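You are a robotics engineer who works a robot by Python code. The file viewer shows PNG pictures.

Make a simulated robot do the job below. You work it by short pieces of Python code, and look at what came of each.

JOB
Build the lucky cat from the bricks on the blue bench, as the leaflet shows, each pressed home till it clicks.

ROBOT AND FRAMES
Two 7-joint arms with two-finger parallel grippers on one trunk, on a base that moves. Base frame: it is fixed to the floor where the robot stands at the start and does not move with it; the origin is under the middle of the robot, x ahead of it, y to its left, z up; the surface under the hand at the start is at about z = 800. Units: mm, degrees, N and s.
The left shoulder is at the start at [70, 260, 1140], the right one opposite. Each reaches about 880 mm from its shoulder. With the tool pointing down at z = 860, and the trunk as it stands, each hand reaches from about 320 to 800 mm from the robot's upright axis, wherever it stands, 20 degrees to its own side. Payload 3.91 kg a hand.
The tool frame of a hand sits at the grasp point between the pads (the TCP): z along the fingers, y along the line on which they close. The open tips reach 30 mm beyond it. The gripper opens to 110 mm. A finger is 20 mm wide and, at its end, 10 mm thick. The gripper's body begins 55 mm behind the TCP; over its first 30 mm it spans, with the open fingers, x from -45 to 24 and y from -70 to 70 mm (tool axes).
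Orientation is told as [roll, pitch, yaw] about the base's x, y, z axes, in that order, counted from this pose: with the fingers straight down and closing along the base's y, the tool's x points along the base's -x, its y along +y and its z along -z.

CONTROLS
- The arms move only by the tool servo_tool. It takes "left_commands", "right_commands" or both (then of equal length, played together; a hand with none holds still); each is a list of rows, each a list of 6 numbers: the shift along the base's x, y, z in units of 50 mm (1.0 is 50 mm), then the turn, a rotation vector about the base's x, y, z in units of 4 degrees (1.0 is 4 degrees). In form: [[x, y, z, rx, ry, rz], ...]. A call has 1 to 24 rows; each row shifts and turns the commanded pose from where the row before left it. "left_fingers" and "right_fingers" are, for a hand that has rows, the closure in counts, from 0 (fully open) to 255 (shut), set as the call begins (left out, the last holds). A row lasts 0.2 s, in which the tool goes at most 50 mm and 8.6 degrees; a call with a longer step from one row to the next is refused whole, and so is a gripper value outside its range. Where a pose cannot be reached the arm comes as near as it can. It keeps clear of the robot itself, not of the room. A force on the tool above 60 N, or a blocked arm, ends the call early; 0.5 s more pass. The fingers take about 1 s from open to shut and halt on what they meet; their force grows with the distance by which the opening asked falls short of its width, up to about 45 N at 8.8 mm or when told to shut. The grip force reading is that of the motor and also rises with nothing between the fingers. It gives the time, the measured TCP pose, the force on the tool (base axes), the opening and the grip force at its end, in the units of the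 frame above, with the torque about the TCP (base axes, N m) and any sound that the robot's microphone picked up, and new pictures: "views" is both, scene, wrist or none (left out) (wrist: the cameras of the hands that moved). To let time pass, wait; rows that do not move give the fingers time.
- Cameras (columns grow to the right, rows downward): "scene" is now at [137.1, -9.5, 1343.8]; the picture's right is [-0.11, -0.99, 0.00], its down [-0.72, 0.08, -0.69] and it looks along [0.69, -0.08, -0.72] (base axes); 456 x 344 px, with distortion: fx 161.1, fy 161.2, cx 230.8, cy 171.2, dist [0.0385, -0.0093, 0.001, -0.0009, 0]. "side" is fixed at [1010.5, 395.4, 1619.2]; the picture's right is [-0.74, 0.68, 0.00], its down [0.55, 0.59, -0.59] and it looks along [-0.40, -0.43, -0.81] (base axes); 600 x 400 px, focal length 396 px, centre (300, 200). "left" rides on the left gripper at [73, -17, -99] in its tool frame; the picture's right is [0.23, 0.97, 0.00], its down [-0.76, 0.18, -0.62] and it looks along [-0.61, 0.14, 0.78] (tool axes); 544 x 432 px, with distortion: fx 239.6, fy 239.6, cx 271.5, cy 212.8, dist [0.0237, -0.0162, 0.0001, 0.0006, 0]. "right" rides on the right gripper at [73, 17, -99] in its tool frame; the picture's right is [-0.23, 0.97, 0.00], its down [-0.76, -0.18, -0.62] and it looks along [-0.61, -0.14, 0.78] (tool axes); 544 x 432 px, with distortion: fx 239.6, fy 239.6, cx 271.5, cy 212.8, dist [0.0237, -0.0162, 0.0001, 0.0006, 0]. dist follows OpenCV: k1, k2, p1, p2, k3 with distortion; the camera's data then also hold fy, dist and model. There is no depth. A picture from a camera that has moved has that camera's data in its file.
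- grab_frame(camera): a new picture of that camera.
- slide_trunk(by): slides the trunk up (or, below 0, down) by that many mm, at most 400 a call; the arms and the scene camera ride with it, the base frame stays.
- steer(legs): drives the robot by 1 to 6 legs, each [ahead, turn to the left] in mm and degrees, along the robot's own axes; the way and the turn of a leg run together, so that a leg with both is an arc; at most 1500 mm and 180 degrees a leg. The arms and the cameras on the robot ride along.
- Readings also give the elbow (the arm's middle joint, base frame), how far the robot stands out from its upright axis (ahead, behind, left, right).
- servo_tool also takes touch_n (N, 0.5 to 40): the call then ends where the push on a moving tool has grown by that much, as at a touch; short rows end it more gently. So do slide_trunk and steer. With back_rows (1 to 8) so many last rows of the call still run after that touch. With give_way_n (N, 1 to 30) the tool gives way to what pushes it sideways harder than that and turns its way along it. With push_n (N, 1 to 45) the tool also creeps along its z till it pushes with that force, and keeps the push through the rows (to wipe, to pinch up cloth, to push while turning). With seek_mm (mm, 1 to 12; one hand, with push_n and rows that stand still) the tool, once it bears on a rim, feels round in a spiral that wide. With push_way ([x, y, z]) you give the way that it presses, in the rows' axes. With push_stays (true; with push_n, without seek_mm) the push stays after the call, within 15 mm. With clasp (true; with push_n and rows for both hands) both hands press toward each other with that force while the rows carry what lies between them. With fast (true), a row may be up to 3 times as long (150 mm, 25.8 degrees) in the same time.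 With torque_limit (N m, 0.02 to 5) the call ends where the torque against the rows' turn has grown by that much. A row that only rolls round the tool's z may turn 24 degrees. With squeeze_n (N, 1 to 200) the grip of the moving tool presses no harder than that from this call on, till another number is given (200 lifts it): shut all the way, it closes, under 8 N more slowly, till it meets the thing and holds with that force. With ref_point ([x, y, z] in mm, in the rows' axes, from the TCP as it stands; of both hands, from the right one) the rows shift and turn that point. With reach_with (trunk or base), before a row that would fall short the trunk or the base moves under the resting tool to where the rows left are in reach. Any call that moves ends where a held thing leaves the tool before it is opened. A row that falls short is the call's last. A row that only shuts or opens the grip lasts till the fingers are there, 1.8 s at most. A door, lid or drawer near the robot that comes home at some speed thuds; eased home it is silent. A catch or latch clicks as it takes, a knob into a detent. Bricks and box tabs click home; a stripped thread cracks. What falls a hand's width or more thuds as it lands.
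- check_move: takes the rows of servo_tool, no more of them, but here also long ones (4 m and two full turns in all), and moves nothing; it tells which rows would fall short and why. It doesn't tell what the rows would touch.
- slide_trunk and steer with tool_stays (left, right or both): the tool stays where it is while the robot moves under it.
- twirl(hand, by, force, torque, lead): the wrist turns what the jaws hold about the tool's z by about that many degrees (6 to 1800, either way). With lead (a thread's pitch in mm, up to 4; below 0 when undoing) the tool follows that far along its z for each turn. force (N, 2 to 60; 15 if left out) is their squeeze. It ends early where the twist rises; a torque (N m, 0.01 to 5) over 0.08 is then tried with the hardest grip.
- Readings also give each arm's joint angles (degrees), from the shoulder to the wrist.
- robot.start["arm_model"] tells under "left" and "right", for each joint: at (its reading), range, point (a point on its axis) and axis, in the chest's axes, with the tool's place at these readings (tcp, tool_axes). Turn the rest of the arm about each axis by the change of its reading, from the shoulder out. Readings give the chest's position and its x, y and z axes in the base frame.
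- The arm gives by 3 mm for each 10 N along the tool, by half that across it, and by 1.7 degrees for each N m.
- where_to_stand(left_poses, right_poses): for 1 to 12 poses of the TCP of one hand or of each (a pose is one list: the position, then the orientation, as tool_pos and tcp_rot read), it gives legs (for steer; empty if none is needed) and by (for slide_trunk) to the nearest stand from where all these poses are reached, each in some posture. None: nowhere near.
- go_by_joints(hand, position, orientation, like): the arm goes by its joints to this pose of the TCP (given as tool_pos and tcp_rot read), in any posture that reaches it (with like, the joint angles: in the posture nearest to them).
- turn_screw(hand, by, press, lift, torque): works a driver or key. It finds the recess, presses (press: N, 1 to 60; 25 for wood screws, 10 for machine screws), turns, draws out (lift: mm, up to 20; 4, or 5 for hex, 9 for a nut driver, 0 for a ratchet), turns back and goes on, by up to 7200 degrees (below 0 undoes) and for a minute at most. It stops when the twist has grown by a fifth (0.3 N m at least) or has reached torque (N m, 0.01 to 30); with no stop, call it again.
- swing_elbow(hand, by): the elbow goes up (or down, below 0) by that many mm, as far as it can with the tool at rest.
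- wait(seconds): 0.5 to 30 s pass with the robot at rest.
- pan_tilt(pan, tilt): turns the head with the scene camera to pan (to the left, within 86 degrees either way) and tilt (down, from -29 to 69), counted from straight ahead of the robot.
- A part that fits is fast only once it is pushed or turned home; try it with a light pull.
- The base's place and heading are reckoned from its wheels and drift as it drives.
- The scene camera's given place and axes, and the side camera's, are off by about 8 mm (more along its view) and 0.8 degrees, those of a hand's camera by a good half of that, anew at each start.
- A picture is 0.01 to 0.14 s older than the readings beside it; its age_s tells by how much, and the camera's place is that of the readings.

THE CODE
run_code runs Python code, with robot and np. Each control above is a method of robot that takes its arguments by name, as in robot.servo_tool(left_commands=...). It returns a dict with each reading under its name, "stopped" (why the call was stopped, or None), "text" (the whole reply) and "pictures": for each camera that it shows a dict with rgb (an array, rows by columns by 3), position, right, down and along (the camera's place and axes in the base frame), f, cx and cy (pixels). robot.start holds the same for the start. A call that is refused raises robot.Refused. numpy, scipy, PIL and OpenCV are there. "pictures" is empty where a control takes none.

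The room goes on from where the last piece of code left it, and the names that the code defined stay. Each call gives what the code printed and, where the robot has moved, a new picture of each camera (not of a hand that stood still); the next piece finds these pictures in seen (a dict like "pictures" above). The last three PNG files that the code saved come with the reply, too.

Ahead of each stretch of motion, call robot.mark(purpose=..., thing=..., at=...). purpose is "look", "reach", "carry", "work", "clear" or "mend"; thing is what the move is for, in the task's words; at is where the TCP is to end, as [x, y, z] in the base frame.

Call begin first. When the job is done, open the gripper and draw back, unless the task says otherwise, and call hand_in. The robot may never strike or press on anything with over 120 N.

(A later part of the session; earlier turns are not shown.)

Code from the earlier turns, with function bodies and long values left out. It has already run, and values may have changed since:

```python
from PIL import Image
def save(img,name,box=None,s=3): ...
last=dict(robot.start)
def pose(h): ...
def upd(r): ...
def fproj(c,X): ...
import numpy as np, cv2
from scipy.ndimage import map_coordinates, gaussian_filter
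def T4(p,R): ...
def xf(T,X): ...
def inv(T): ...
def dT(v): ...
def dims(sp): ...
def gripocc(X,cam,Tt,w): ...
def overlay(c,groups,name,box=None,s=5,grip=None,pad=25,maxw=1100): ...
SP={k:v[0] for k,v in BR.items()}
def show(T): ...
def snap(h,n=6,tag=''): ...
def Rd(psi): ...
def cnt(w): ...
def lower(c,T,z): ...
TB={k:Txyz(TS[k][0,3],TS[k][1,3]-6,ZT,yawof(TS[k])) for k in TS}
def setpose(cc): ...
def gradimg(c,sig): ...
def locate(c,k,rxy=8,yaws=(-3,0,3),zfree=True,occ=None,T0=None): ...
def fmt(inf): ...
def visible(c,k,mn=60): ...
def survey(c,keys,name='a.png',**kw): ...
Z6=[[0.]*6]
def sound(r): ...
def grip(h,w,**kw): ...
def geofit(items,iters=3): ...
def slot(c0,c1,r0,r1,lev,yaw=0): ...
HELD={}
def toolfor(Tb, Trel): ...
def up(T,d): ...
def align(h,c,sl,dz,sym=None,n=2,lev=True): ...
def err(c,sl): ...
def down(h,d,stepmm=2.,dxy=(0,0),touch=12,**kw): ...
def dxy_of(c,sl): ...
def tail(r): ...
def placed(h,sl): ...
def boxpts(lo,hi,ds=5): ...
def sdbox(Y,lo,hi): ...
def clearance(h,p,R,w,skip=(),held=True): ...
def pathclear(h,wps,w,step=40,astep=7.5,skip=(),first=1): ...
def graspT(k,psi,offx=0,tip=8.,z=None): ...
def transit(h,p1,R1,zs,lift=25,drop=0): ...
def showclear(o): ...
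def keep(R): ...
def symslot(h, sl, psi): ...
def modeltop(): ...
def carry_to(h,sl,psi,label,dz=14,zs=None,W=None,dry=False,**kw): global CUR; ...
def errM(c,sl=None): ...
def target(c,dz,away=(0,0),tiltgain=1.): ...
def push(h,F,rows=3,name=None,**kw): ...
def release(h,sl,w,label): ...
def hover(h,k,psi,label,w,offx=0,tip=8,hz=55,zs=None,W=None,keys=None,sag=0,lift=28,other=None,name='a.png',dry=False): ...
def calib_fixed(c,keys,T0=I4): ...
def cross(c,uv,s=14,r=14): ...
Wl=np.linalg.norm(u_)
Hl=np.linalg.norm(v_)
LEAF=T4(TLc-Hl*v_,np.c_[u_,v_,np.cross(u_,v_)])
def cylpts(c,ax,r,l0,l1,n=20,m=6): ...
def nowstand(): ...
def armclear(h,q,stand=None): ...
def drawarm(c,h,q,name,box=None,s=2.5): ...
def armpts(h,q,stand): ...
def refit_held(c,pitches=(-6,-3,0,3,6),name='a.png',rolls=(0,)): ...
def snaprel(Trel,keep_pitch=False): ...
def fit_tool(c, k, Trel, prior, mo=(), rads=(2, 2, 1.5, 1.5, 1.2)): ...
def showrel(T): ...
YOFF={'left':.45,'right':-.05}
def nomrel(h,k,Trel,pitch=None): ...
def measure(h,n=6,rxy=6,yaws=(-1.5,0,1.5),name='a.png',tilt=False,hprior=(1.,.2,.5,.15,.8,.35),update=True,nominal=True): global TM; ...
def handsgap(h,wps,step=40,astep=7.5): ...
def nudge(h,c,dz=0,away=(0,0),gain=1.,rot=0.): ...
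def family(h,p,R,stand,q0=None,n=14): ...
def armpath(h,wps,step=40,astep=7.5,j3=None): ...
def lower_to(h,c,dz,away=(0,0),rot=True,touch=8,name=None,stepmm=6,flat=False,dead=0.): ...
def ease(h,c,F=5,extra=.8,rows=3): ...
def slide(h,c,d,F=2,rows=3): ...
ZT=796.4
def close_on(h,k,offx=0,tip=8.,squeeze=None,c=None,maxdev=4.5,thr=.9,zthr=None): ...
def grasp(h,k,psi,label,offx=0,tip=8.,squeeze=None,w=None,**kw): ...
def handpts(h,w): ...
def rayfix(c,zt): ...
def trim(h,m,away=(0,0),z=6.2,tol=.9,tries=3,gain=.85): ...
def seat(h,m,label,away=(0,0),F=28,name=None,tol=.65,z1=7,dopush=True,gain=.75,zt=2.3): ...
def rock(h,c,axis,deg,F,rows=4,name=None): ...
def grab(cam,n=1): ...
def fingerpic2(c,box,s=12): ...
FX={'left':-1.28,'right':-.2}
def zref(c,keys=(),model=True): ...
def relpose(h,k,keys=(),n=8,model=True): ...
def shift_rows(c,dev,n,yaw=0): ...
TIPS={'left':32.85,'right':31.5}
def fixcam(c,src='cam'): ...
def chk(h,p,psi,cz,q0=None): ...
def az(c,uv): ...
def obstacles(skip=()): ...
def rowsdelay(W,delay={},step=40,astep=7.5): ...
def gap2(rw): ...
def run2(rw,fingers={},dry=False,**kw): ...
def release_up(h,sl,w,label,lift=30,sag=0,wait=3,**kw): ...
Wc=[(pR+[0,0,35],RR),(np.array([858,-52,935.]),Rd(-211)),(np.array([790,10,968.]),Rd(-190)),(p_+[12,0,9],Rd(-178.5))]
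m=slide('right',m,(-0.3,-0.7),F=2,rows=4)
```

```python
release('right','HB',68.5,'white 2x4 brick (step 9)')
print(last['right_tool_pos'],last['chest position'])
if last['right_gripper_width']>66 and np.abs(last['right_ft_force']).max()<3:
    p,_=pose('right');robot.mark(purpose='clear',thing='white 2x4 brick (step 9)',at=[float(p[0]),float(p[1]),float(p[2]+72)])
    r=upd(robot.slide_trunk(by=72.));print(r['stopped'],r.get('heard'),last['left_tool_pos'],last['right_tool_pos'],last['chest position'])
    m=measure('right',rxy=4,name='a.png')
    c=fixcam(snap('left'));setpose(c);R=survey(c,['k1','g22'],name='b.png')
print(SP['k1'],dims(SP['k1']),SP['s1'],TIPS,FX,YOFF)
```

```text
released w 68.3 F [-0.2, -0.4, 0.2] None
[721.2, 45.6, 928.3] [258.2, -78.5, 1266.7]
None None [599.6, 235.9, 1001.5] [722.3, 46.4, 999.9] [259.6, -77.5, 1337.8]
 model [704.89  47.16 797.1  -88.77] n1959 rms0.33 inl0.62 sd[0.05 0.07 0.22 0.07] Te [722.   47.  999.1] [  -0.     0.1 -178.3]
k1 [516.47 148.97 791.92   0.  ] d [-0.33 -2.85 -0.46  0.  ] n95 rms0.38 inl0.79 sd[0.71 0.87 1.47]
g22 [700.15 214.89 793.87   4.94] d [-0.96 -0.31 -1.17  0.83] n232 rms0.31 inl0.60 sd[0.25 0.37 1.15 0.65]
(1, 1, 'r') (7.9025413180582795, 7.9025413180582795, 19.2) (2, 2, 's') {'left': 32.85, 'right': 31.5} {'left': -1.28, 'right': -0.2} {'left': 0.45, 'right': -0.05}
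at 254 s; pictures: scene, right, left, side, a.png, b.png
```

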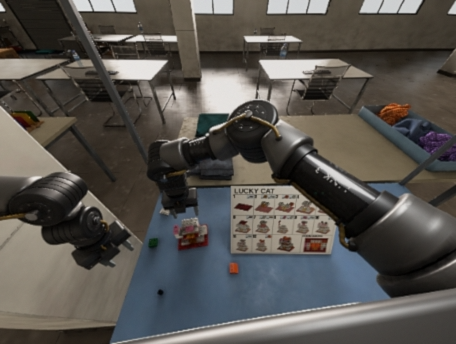

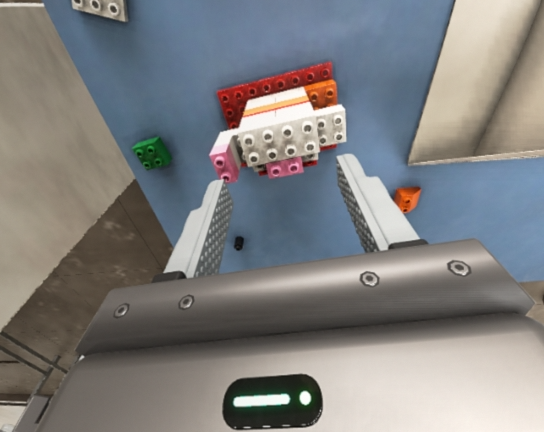

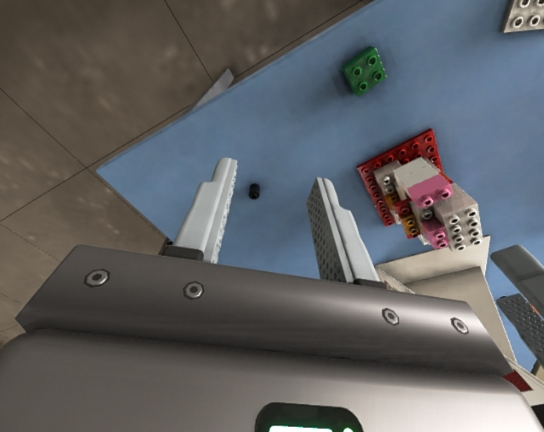

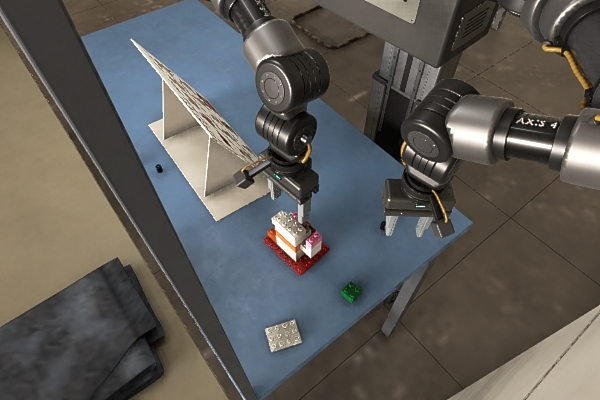

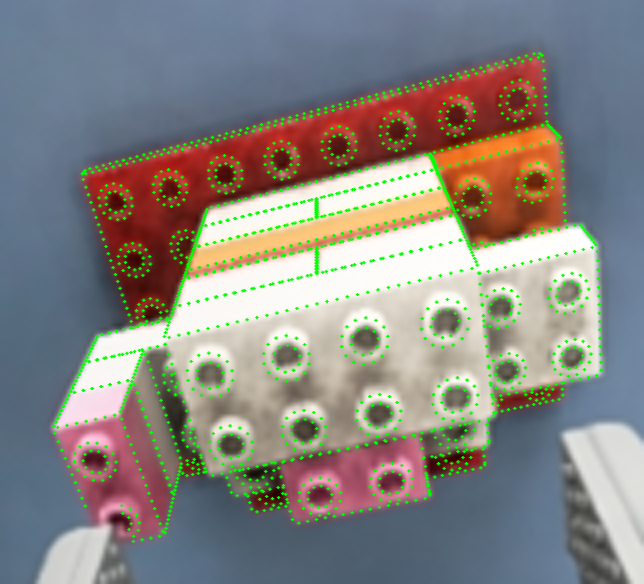

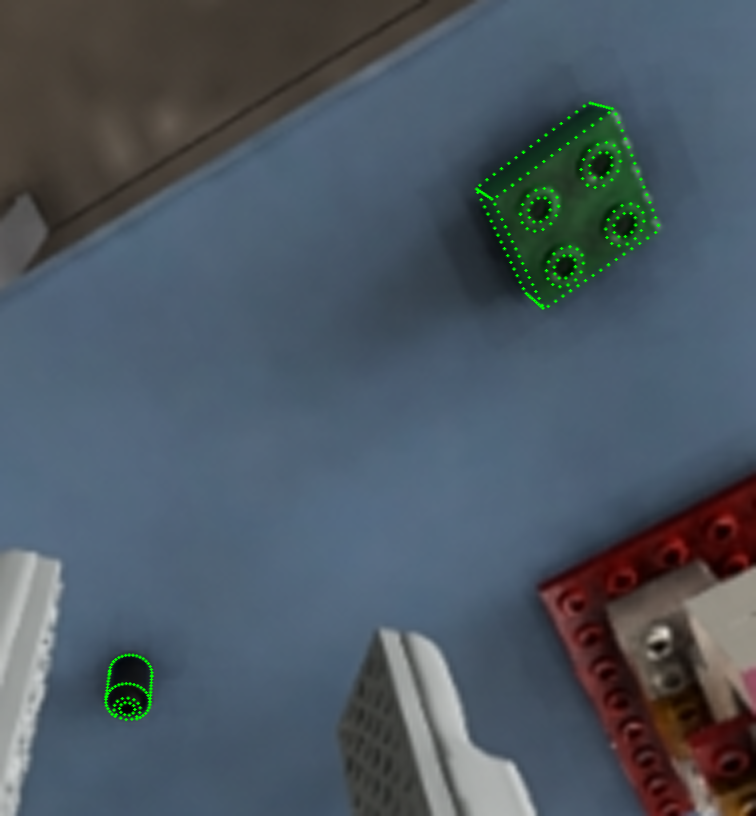

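```python
TB['k1']=lower(c,R['k1'][0],ZT-1);print(show(TB['k1']))
OX={'left':FX['left']+5.3,'right':FX['right']+5.3}
def above(h,k,psi,gap): return graspT(k,psi,OX[h],TIPS[h]-30+23.5+gap,z=ZT)[:2]
pl,Rl=above('left','k1',-185,9);pr,Rr=above('right','k2',-172,12);print(pl,pr)
WL=[(np.array([540,175,930.]),Rd(-170)),(pl+[0,0,22],Rl),(pl,Rl)]
WR=[(np.array([800,0,992.]),Rd(-178)),(np.array([868,-90,965.]),Rd(-177)),(np.array([878,-200,940.]),Rd(-175)),(np.array([850,-320,912.]),Rd(-173)),(pr+[3,3,22],Rr),(pr,Rr)]
showclear(pathclear('left',WL,46));print(armpath('left',WL))
showclear(pathclear('right',WR,68));print(armpath('right',WR))
rw,n=rowsdelay({'left':WL,'right':WR},{'left':3});print(gap2(rw));run2(rw,dry=True)
print(xf(LEAF,[[0,0,0],[Wl,0,0],[0,Hl,0],[Wl,Hl,0]]).round())
save(grab('side',4),'a.png',box=(110,20,310,240),s=5)
```

```text
[517.92 150.77 795.4    0.  ]
[513.91 151.13 861.75] [ 817.95 -374.71  863.4 ]
135 133 129 125 123 121 116 106 97 89 80 71 60 50 39 30 23 18
('359 349 339 330 318 304 289 276 273', array([  67.,   30., -122.,  132.,  -69.,  -44.,    4.]))
55 54 54 58 64 54 40 28 26 36 45 54 56 55 56 56 55 55 53 51 50 49 48 48 46 45 38 33 30 26
('150 131 117 98 88 87 86 86 85 76 68 60 43 26j6 24j6', array([  87.,   24., -138.,   77.,  -41.,    7.,  -40.]))
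[88, 125, 162, 199, 228, 254, 281, 307, 333, 357, 376, 405, 425, 426, 426]
15 every row is in reach
[[ 615. -112.  800.]
 [ 563. -525.  800.]
 [ 768. -131. 1063.]
 [ 716. -545. 1063.]]
at 254 s; pictures: scene, side, a.png
```

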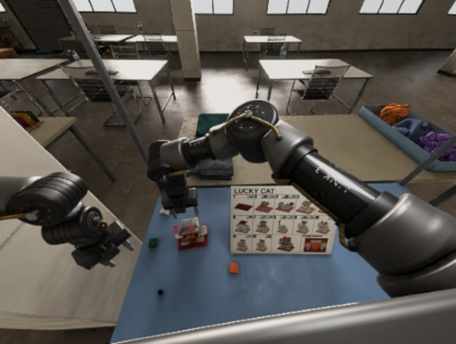

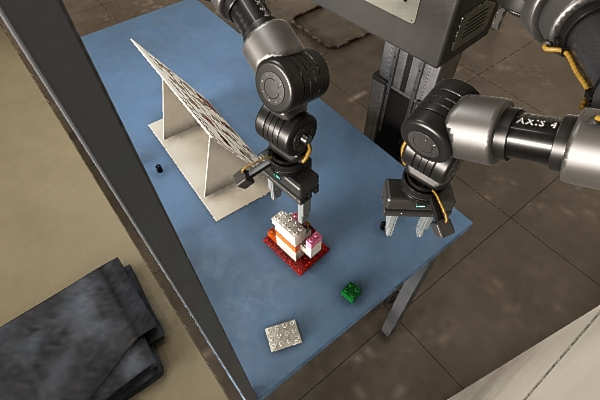

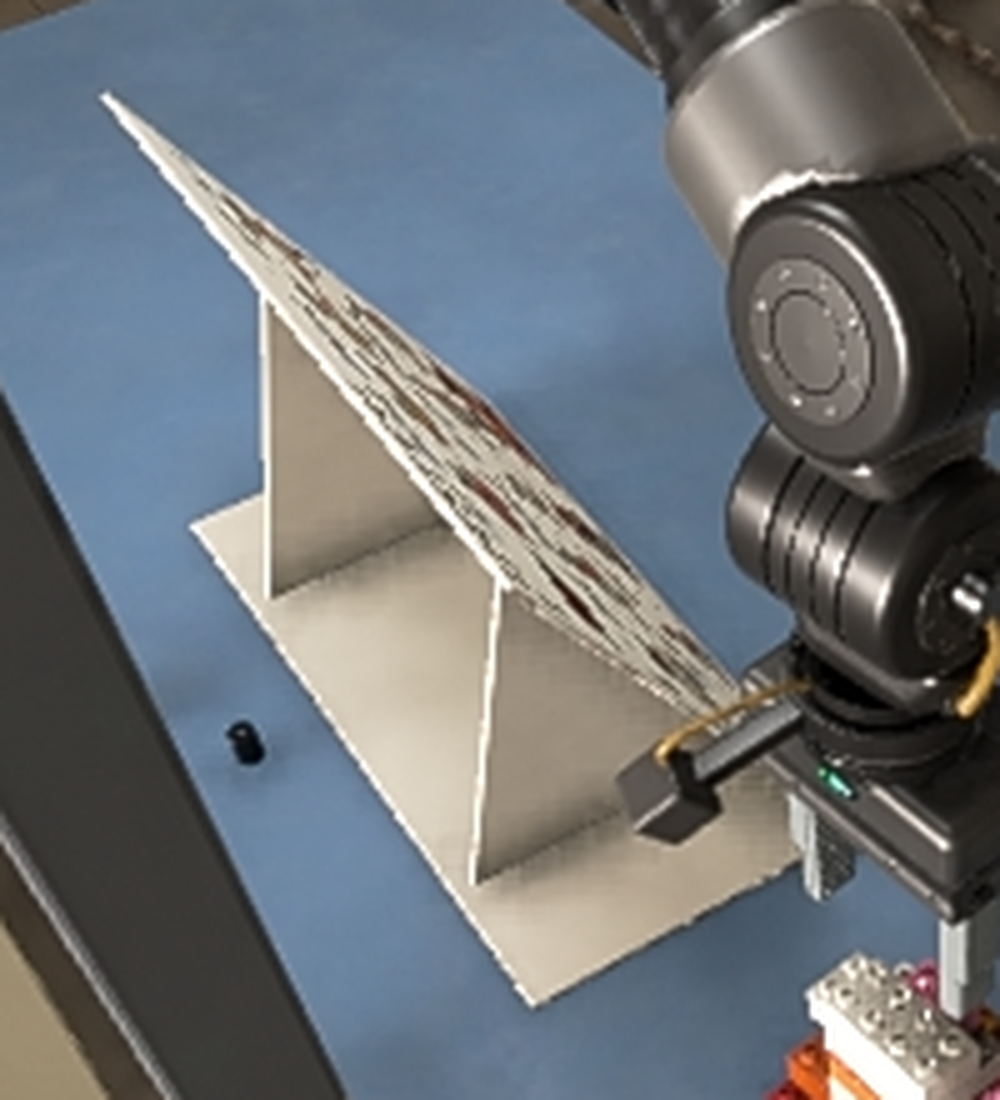

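```python
pr,Rr=above('right','k2',-172,30);pr=pr+[10,0,0]
WR=[(np.array([812,8,992.]),Rd(-178)),(np.array([880,-85,965.]),Rd(-177)),(np.array([885,-200,940.]),Rd(-175)),(np.array([858,-320,912.]),Rd(-173)),(pr,Rr)]
showclear(pathclear('right',WR,68));print(armpath('right',WR))
rw,n=rowsdelay({'left':WL,'right':WR},{'left':3});print(gap2(rw))
robot.mark(purpose='reach',thing='black round bricks for the eyes (step 10)',at=[float(x) for x in pl-[0,0,13]])
r=run2(rw,fingers={'left':cnt(25),'right':cnt(25)})
print(last['chest position'],last['right_joint angles'],armclear('right',last['right_joint angles']))
cL=relpose('left','k1',keys=['g22'])
overlay(cL,[[(SP['k1'],cL['T'])]],'a.png',grip=cL['grip'],s=8,pad=30)
cR=fixcam(snap('right'));setpose(cR);R=survey(cR,['k2','s2','k12'],name='b.png',rxy=12)
cs=grab('side',4);drawarm(cs,'right',last['right_joint angles'],'c.png',box=(60,0,320,240),s=4)
```

```text
55 55 55 60 70 68 55 44 39 43 53 62 64 66 66 65 64 63 60 60 58 57 56 55 54 54 45 39 38 33
('152 137 129 110 98 95 92 92 91 85 78 70 58 41 34j6', array([  89.,   24., -138.,   77.,  -43.,    9.,  -40.]))
[87, 123, 158, 192, 217, 243, 269, 296, 323, 348, 369, 396, 421, 425, 426]
[258.6, -78.5, 1342.6] [84.4, 26.9, -126.3, 74.6, -51.0, 4.6, -46.8] {'j6': 29, 'j5': 60, 'fore': 77, 'elbow': 150, 'upper': 183}
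  z refs [[796.4, 0.7]]
 rel [ 3.67 -1.36 65.23  0.01  0.18 -5.31] n104 rms0.50 inl0.45 sd[0.19 0.14] z 796.4 F [-0.7, 0.0, 1.3]
k2 [ 821.76 -372.98  794.72    0.  ] d [-1.24  1.02 -1.68  0.  ] n99 rms0.46 inl0.56 sd[0.66 0.16 1.31]
s2 [ 867.75 -444.89  797.12   73.62] d [-0.25  1.11  0.72 -3.38] n185 rms0.25 inl0.84 sd[0.27 0.08 0.57 0.32]
at 257 s; pictures: scene, right, left, side, a.png, b.png, c.png
```

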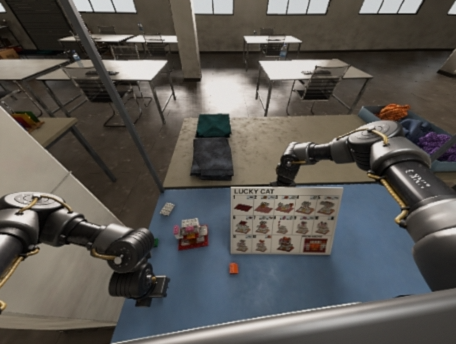

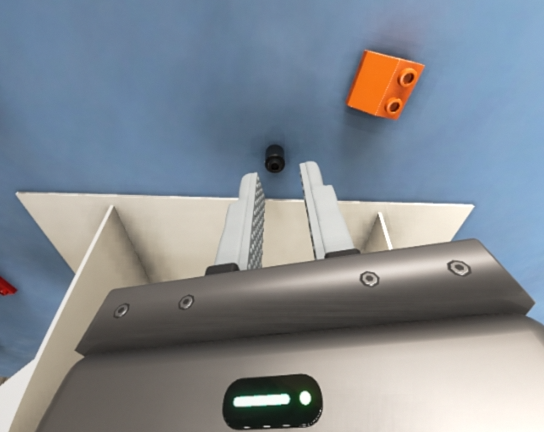

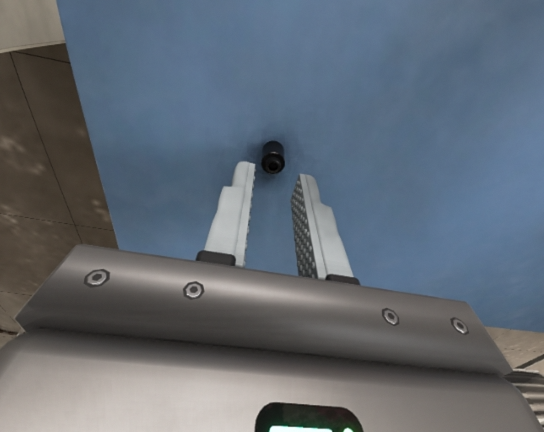

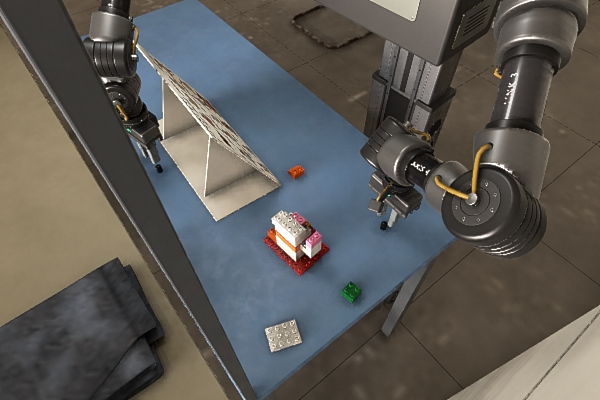

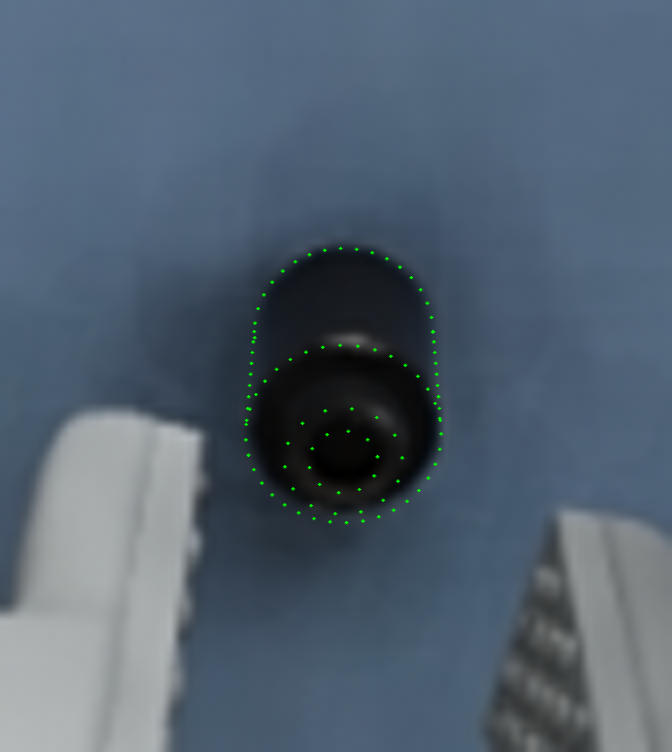

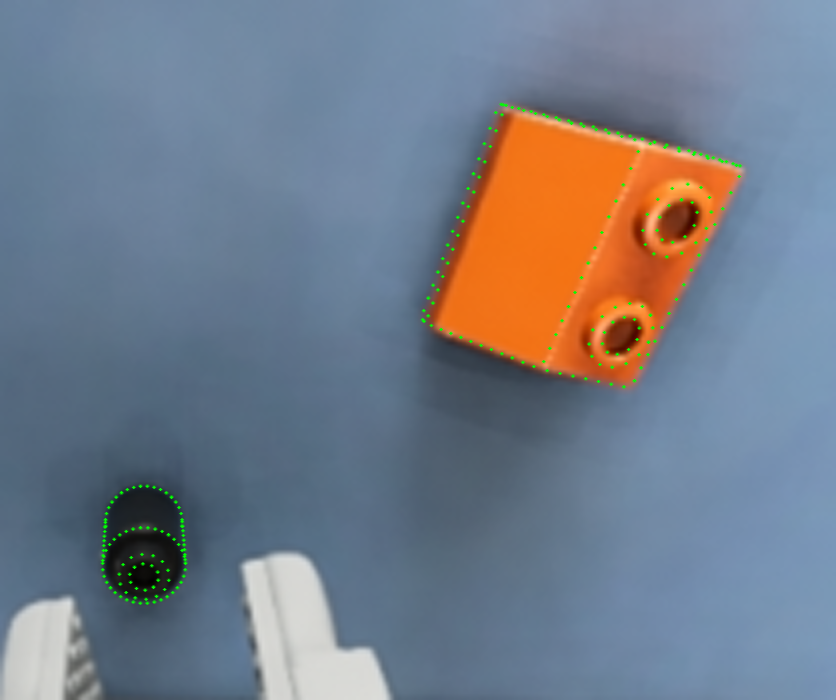

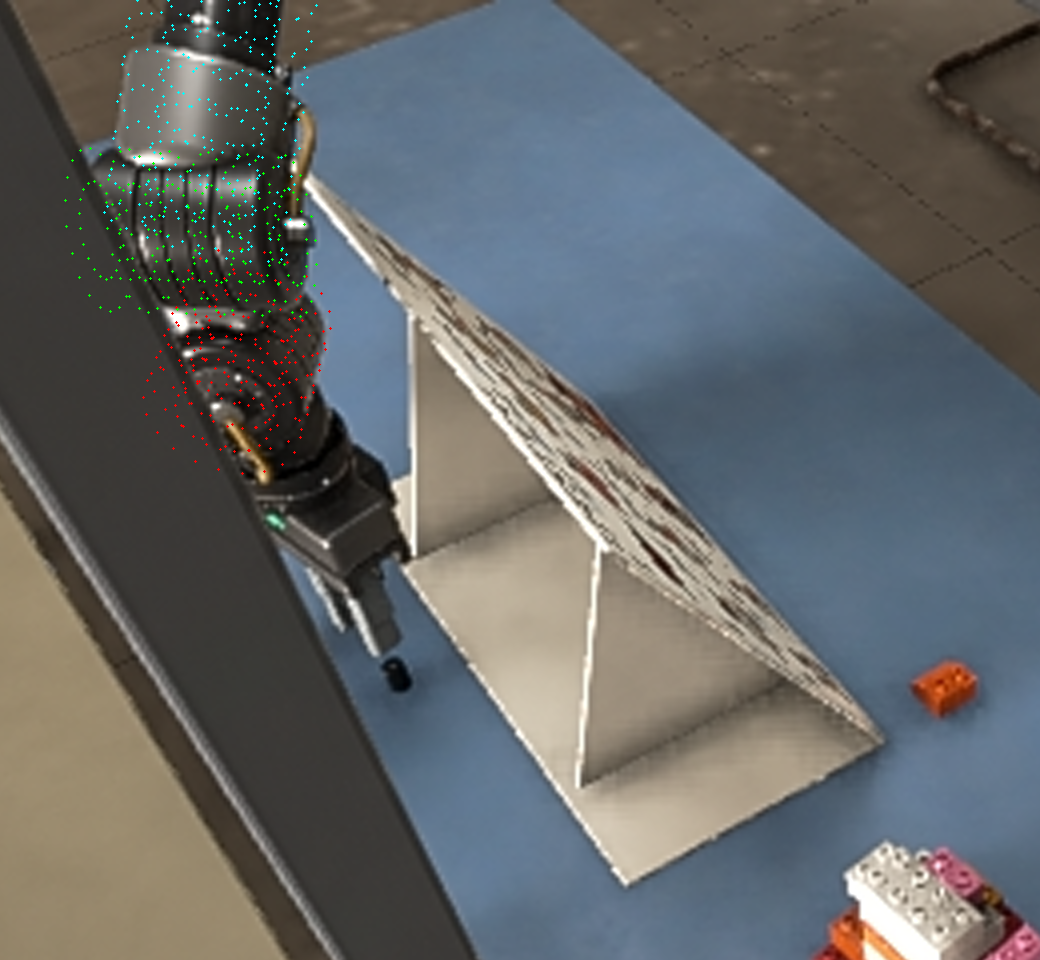

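```python
from scipy.spatial import ConvexHull
def silpts(c,T,r=7.9,h=19.2):
    a=np.radians(np.arange(0,360,10));ring=np.c_[r*np.cos(a),r*np.sin(a),0*a];L=np.r_[ring,ring+[0,0,h]]
    uv=fproj(c,xf(T,L));v=ConvexHull(uv).vertices;ctr=uv.mean(0);P=[];N=[]
    for i,j in zip(v,np.roll(v,-1)):
        d=uv[j]-uv[i];l=np.linalg.norm(d);n=np.array([d[1],-d[0]])/l
        if n@(uv[i]-ctr)<0:n=-n
        k=max(1,int(round(l/1.)))
        for f in (np.arange(k)+.5)/k: P.append(L[i]+(L[j]-L[i])*f);N.append(n)
    return np.array(P),np.array(N)
def silfit(c,T,axes,name=None,b0=-.3,bsd=.4,minc=12,prior=None,iters=4):
    I=c.get('rgbf',c['rgb']).astype(float).mean(2);T=T.copy();b=b0;s=np.arange(-3,3.01,.25);A=np.array(axes,float);tot=np.zeros(len(A))
    for it in range(iters):
        P,N=silpts(c,T);X=xf(T,P);uv=fproj(c,X)
        ok=~gripocc(X,np.array(c['position']),*c['grip'])
        Q=uv[:,None]+N[:,None]*(s[None,:,None]+b);pr=map_coordinates(I,[Q[...,1],Q[...,0]],order=3)
        lo=pr[:,:4].mean(1);hi=pr[:,-4:].mean(1);ok&=(hi-lo>minc)&(lo<60)
        off=np.clip((hi[:,None]-pr)/np.maximum(hi-lo,1)[:,None],-.1,1.1)[:,2:-2].sum(1)*.25+s[2]-.125
        J=np.c_[np.array([((fproj(c,X+a*.1)-uv)*N).sum(1)/.1 for a in A]).T,np.ones(len(X))]
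        w=ok/(1+(off/.7)**2)/.35**2/4;Lm=np.diag(list(1/np.array(prior or [99]*len(A),float)**2)+[1/bsd**2])
        Hs=J.T@(J*w[:,None])+Lm;d=np.linalg.solve(Hs,J.T@(w*off)-Lm@np.r_[tot,b-b0]);T[:3,3]+=d[:-1]@A;tot+=d[:-1];b+=d[-1]
    inf=dict(n=int(ok.sum()),rms=round(float(np.sqrt(np.mean((off-J@d)[ok]**2))),2),bias=round(float(b),2),sd=np.sqrt(np.diag(np.linalg.inv(Hs))).round(2))
    if name:
        S=10;x0,y0=(uv.min(0)-22).astype(int);x1,y1=(uv.max(0)+22).astype(int);im=cv2.resize(np.clip((c['rgb'][y0:y1,x0:x1]/255.)**.7*255,0,255).astype(np.uint8),None,fx=S,fy=S,interpolation=cv2.INTER_CUBIC)
        for u,o,n_,f in zip(uv,ok,N,off):
            cv2.circle(im,tuple(((u-[x0,y0]+.5)*S).astype(int).tolist()),2,(0,255,0) if o else (255,0,0),-1)
        Image.fromarray(im).save(name)
    return T,inf
for cc,k,T0,nm in((cL,'k1',cL['T'],'a.png'),(cR,'k2',lower(cR,R['k2'][0],796.8),'b.png')):
    E=cc['Te'][:3,:3]
    T,inf=silfit(cc,T0,[[1,0,0],[0,1,0]],nm);print(k,show(T),(inv(cc['Te'])@T)[:3,3].round(2),inf);cc['T']=T
    T3,inf=silfit(cc,T0,np.eye(3),prior=[99,99,3]);print('  free z',show(T3),(inv(cc['Te'])@T3)[:3,3].round(2),inf)
```

```text
k1 [517.79 152.09 796.4    0.  ] [ 4.15 -1.45 65.22] {'n': 98, 'rms': 0.33, 'bias': -0.3, 'sd': array([0.09, 0.07, 0.07])}
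  free z [518.51 152.19 797.91   0.  ] [ 4.86 -1.62 63.71] {'n': 98, 'rms': 0.32, 'bias': -0.45, 'sd': array([1.06, 0.16, 2.2 , 0.22])}
k2 [ 823.14 -373.01  796.8     0.  ] [-4.81 -5.04 82.89] {'n': 94, 'rms': 0.24, 'bias': -0.31, 'sd': array([0.1 , 0.08, 0.07])}
  free z [ 823.6  -373.05  797.76    0.  ] [-4.35 -4.94 81.94] {'n': 94, 'rms': 0.24, 'bias': -0.38, 'sd': array([1.2 , 0.12, 2.47, 0.19])}
at 257 s; pictures: a.png, b.png
```

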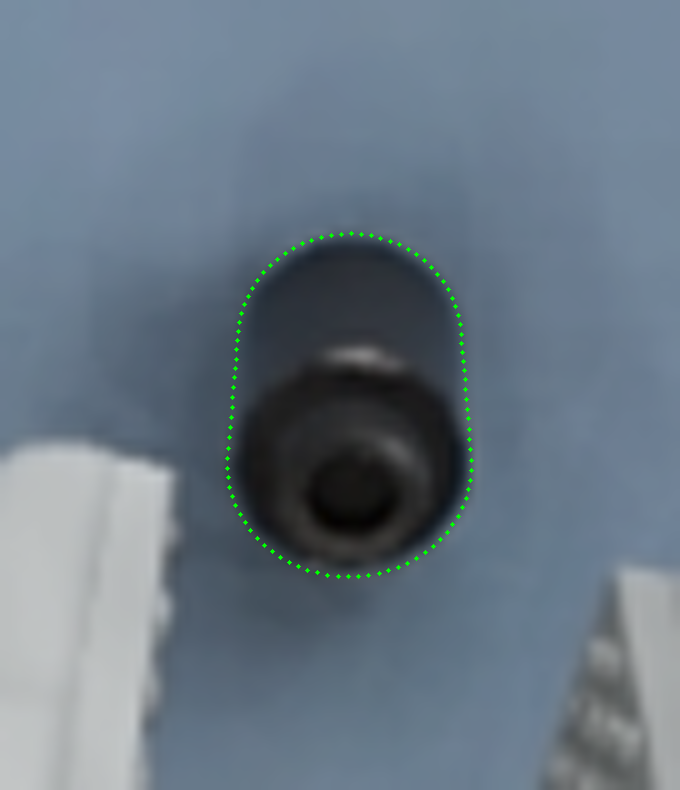

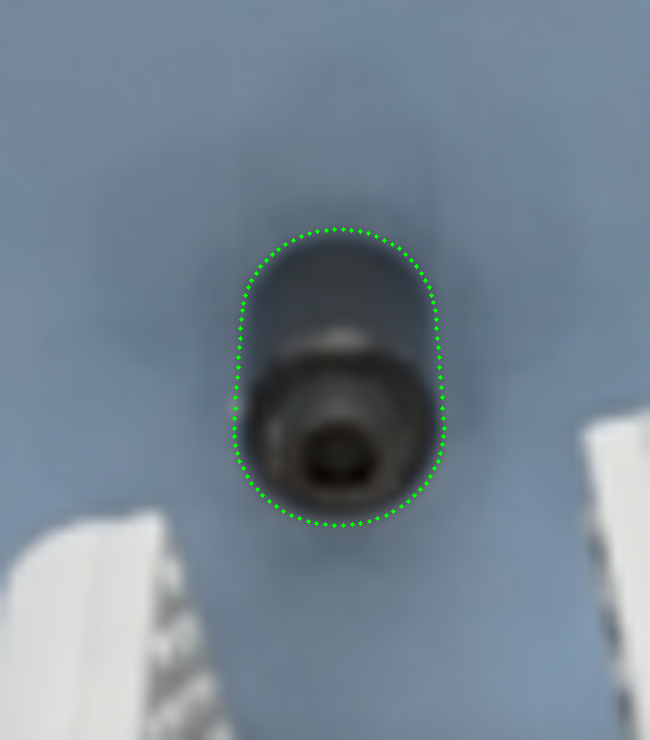

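```python
keep({'s2':R['s2']})
TB['k1']=cL['T'];TB['k2']=cR['T']
def devto(cc,gap):
    h=cc['hand'];rel=(inv(cc['Te'])@cc['T'])[:3,3];return rel-[OX[h],YOFF[h],TIPS[h]+19.2+gap]
dl=cL['Te'][:3,:3]@devto(cL,6.);dr=cR['Te'][:3,:3]@devto(cR,7.5);dl[:2]*=.85;dr[:2]*=.9;print(dl,dr)
rl=Z6+[[dl[0]/50,dl[1]/50,dl[2]/100,0,0,0],[0,0,dl[2]/100,0,0,0]]
rr_=[[dr[0]/100,dr[1]/100,dr[2]*.4/50,0,0,0],[dr[0]/100,dr[1]/100,dr[2]*.35/50,0,0,0],[0,0,dr[2]*.25/50,0,0,0]]
fl=lambda rows:[[float(x) for x in r] for r in rows]
r=run2({'left':fl(rl),'right':fl(rr_)},fingers={'left':cnt(19),'right':cnt(19)})
print(last['left_ft_force'],last['right_ft_force'],armclear('right',last['right_joint angles']))
def silrel(h,k,z,name):
    c=fixcam(snap(h,n=8,tag='at '+k));setpose(c);T=TB[k].copy();T[2,3]=z
    T,_=silfit(c,T,[[1,0,0],[0,1,0]],iters=3);T,inf=silfit(c,T,[[1,0,0],[0,1,0]],name);c['T']=T;TB[k]=T
    print(k,show(T),'rel',(inv(c['Te'])@T)[:3,3].round(2),inf,'w',last[h+'_gripper_width']);return c
cL=silrel('left','k1',796.4,'a.png');cR=silrel('right','k2',796.8,'b.png')
print(devto(cL,0).round(2),devto(cR,0).round(2));survey(cR,['s2'],name=None)
```

```text
[ 0.24  1.6  -7.17] [ -9.4    3.2  -24.72]
[-1.0, 0.5, 0.5] [0.0, -1.1, 0.0] {'j6': 20, 'j5': 37, 'fore': 55, 'elbow': 134, 'upper': 169}
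k1 [517.59 152.09 796.4    0.  ] rel [ 3.86 -0.73 57.64] {'n': 87, 'rms': 0.28, 'bias': -0.46, 'sd': array([0.08, 0.07, 0.08])} w 19.3
k2 [ 823.62 -373.55  796.8     0.  ] rel [ 4.2   0.08 59.16] {'n': 98, 'rms': 0.35, 'bias': -0.29, 'sd': array([0.09, 0.07, 0.07])} w 18.9
[-0.16 -1.18  5.59] [-0.9   0.13  8.46]
s2 [ 868.27 -445.15  797.34   73.87] d [ 0.52 -0.26  0.22  0.25] n153 rms0.27 inl0.77 sd[0.25 0.07 0.45 0.34]
at 259 s; pictures: scene, right, left, side, a.png, b.png
```

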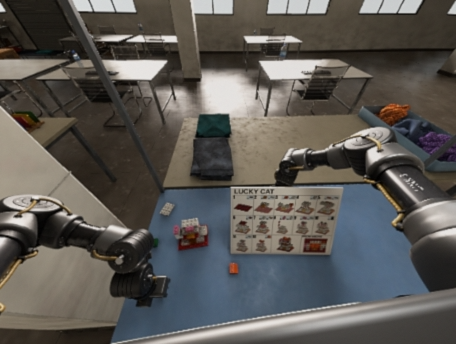

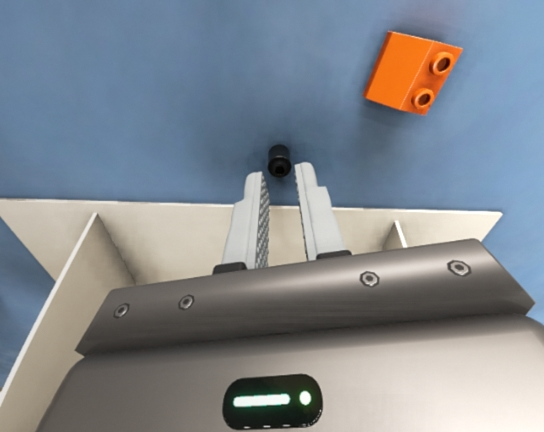

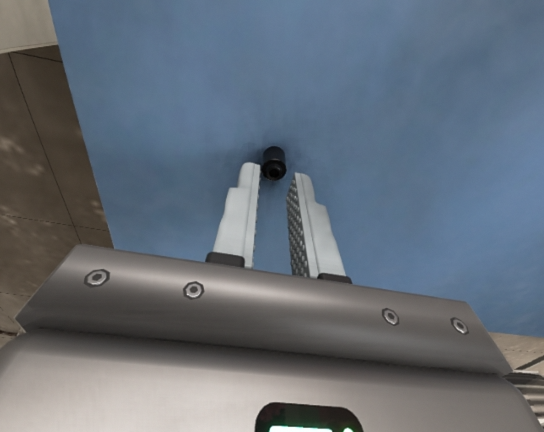

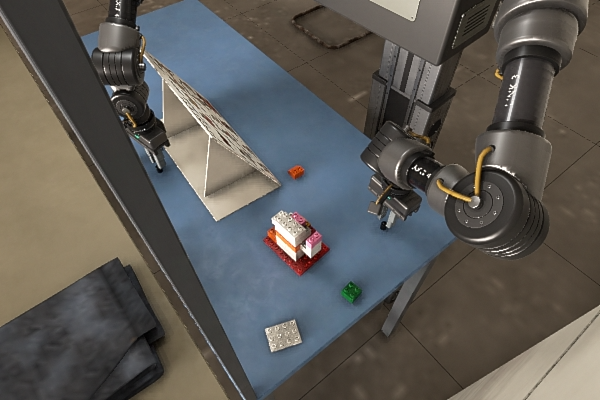

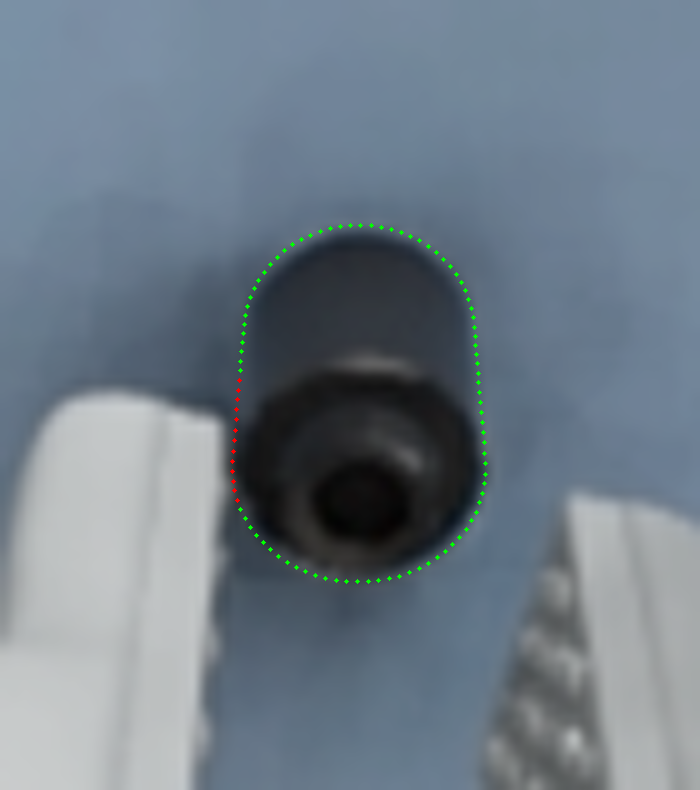

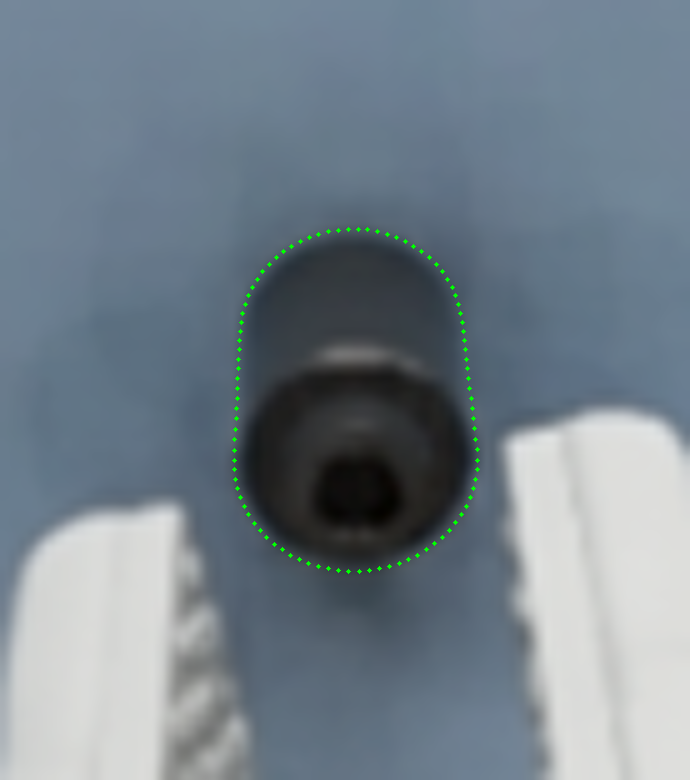

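```python
def touchstud(cc,k,extra=1.8,w=12.6):
    h=cc['hand'];d=cc['Te'][:3,:3]@devto(cc,0);tot=d[2]-extra;n=int(np.ceil(-tot/2.6))
    rows=[[d[0]/50,d[1]/50,0,0,0,0]]+[[0,0,tot/n/50,0,0,0]]*n
    r=upd(robot.servo_tool(**{h+'_commands':fl(rows),h+'_fingers':int(round(cnt(w)))},touch_n=3))
    print('stopped',r['stopped'],'F',last[h+'_ft_force'],'M',last[h+'_moment'],'w',last[h+'_gripper_width'])
    return silrel(h,k,TB[k][2,3],'a.png')
robot.mark(purpose='reach',thing='black round brick, first eye (step 10)',at=[float(x) for x in pose('left')[0]-[0,0,5.6]])
cL=touchstud(cL,'k1');print(devto(cL,0).round(2))
```

```text
stopped None F [0.5, 0.9, 1.1] M [0.02, -0.02, -0.03] w 12.4
k1 [517.42 153.51 796.4    0.  ] rel [ 4.3   0.71 51.37] {'n': 57, 'rms': 0.16, 'bias': -0.49, 'sd': array([0.09, 0.09, 0.1 ])} w 12.4
[ 0.28  0.26 -0.68]
at 260 s; pictures: scene, left, side, a.png
```

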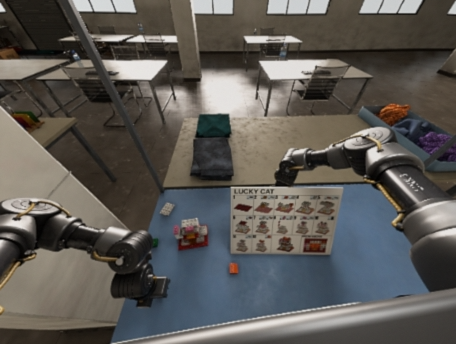

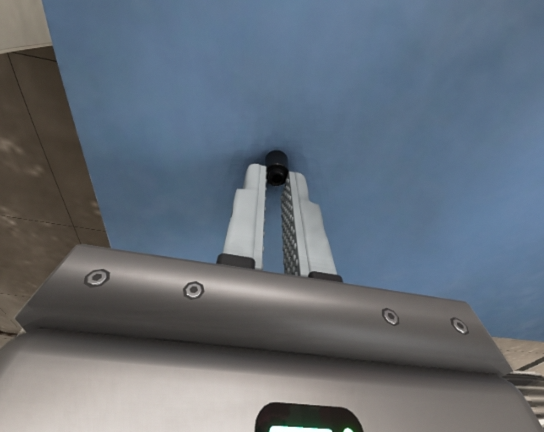

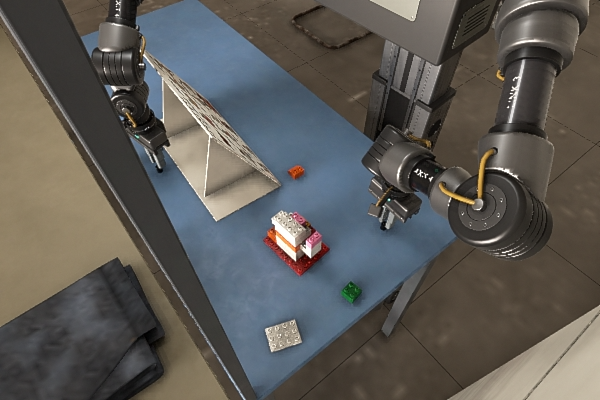

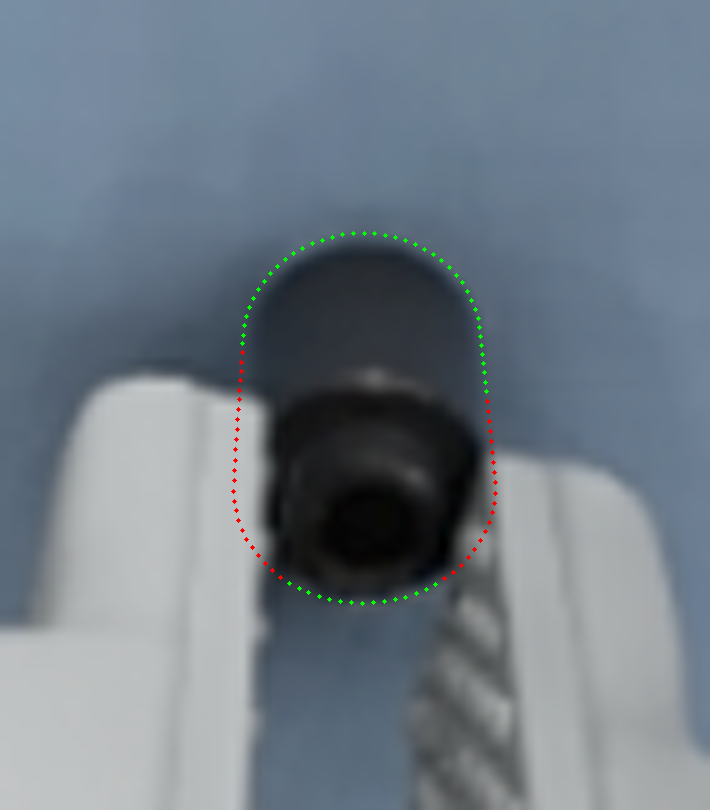

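```python
r=upd(robot.servo_tool(left_commands=[[0,0,-1.2/50,0,0,0]]*2,touch_n=2.5))
print('stopped',r['stopped'],'F',last['left_ft_force'],'M',last['left_moment'])
cL=silrel('left','k1',796.4,'a.png');print(cL['Te'][:3,3],devto(cL,0).round(2))
```

```text
stopped stopped in row 2 (left hand): the force on the tool changed by as much as was asked; the commanded pose now lies on the row's line, as far along as the tool got F [0.1, -0.1, 1.1] M [0.0, -0.01, -0.01]
k1 [517.49 153.52 796.4    0.  ] rel [ 4.25  0.71 51.37] {'n': 57, 'rms': 0.13, 'bias': -0.49, 'sd': array([0.09, 0.09, 0.1 ])} w 12.4
[513.53 154.57 847.79] [ 0.23  0.26 -0.68]
at 260 s; pictures: scene, side, a.png
```

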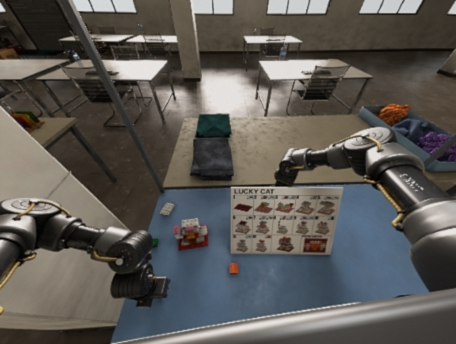

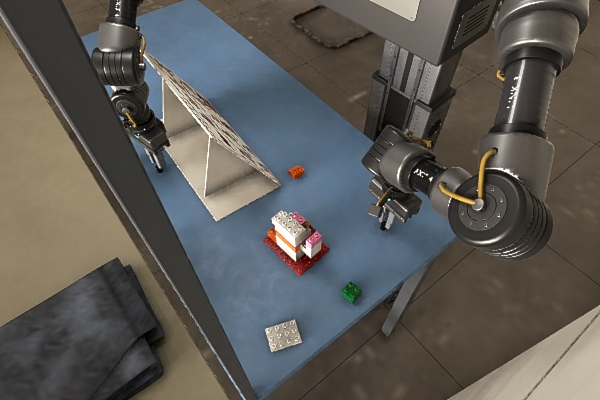

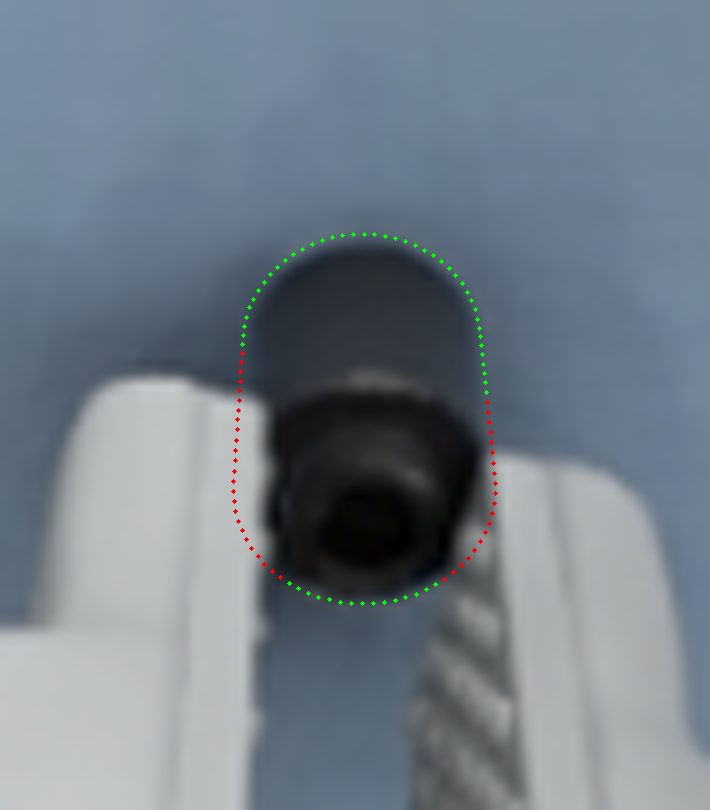

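```python
def heldsil(h,k,c,x0,name='a.png',zrel=None,free_y=True):
    Trel=nomrel(h,k,T4([x0,YOFF[h],TIPS[h]+19.2 if zrel is None else zrel],np.diag([1.,-1,-1])));E=c['Te'][:3,:3]
    T,inf=silfit(c,c['Te']@Trel,[E[:,0],E[:,1]],name,b0=-.4,bsd=.15,iters=5);rel=inv(c['Te'])@T;print(' held',k,rel[:3,3].round(2),inf);return rel,inf
r=grip('left',0,squeeze_n=25);print(last['left_gripper_width'],last['left_gripper_force'],last['left_ft_force'])
c=fixcam(snap('left',n=8));setpose(c);rel,inf=heldsil('left','k1',c,4.,'b.png');HELD['left']=('k1',rel)
robot.mark(purpose='reach',thing='black round brick, second eye (step 10)',at=[float(x) for x in pose('right')[0]-[0,0,8]])
cR=touchstud(cR,'k2',extra=2.8);print(devto(cR,0).round(2),cR['Te'][:3,3]);survey(cR,['s2'],name=None)
```

```text
8.2 29.1 [-0.1, 0.2, 0.7]
 held k1 [ 3.78  0.33 52.05] {'n': 48, 'rms': 0.11, 'bias': -0.39, 'sd': array([0.11, 0.1 , 0.1 ])}
stopped stopped in row 6 (right hand): the force on the tool changed by as much as was asked; the commanded pose now lies on the row's line, as far along as the tool got F [0.3, 0.0, 0.0] M [0.0, -0.01, 0.0] w 12.6
k2 [ 823.04 -372.85  796.8     0.  ] rel [ 5.19 -0.19 51.68] {'n': 56, 'rms': 0.26, 'bias': -0.26, 'sd': array([0.1 , 0.09, 0.1 ])} w 12.6
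[ 0.09 -0.14  0.98] [ 817.9  -373.84  848.47]
s2 [ 867.43 -445.78  797.1    73.82] d [-0.32 -0.89 -0.02  0.2 ] n131 rms0.33 inl0.54 sd[0.28 0.06 0.5  0.35]
at 263 s; pictures: scene, right, left, side, b.png, a.png
```

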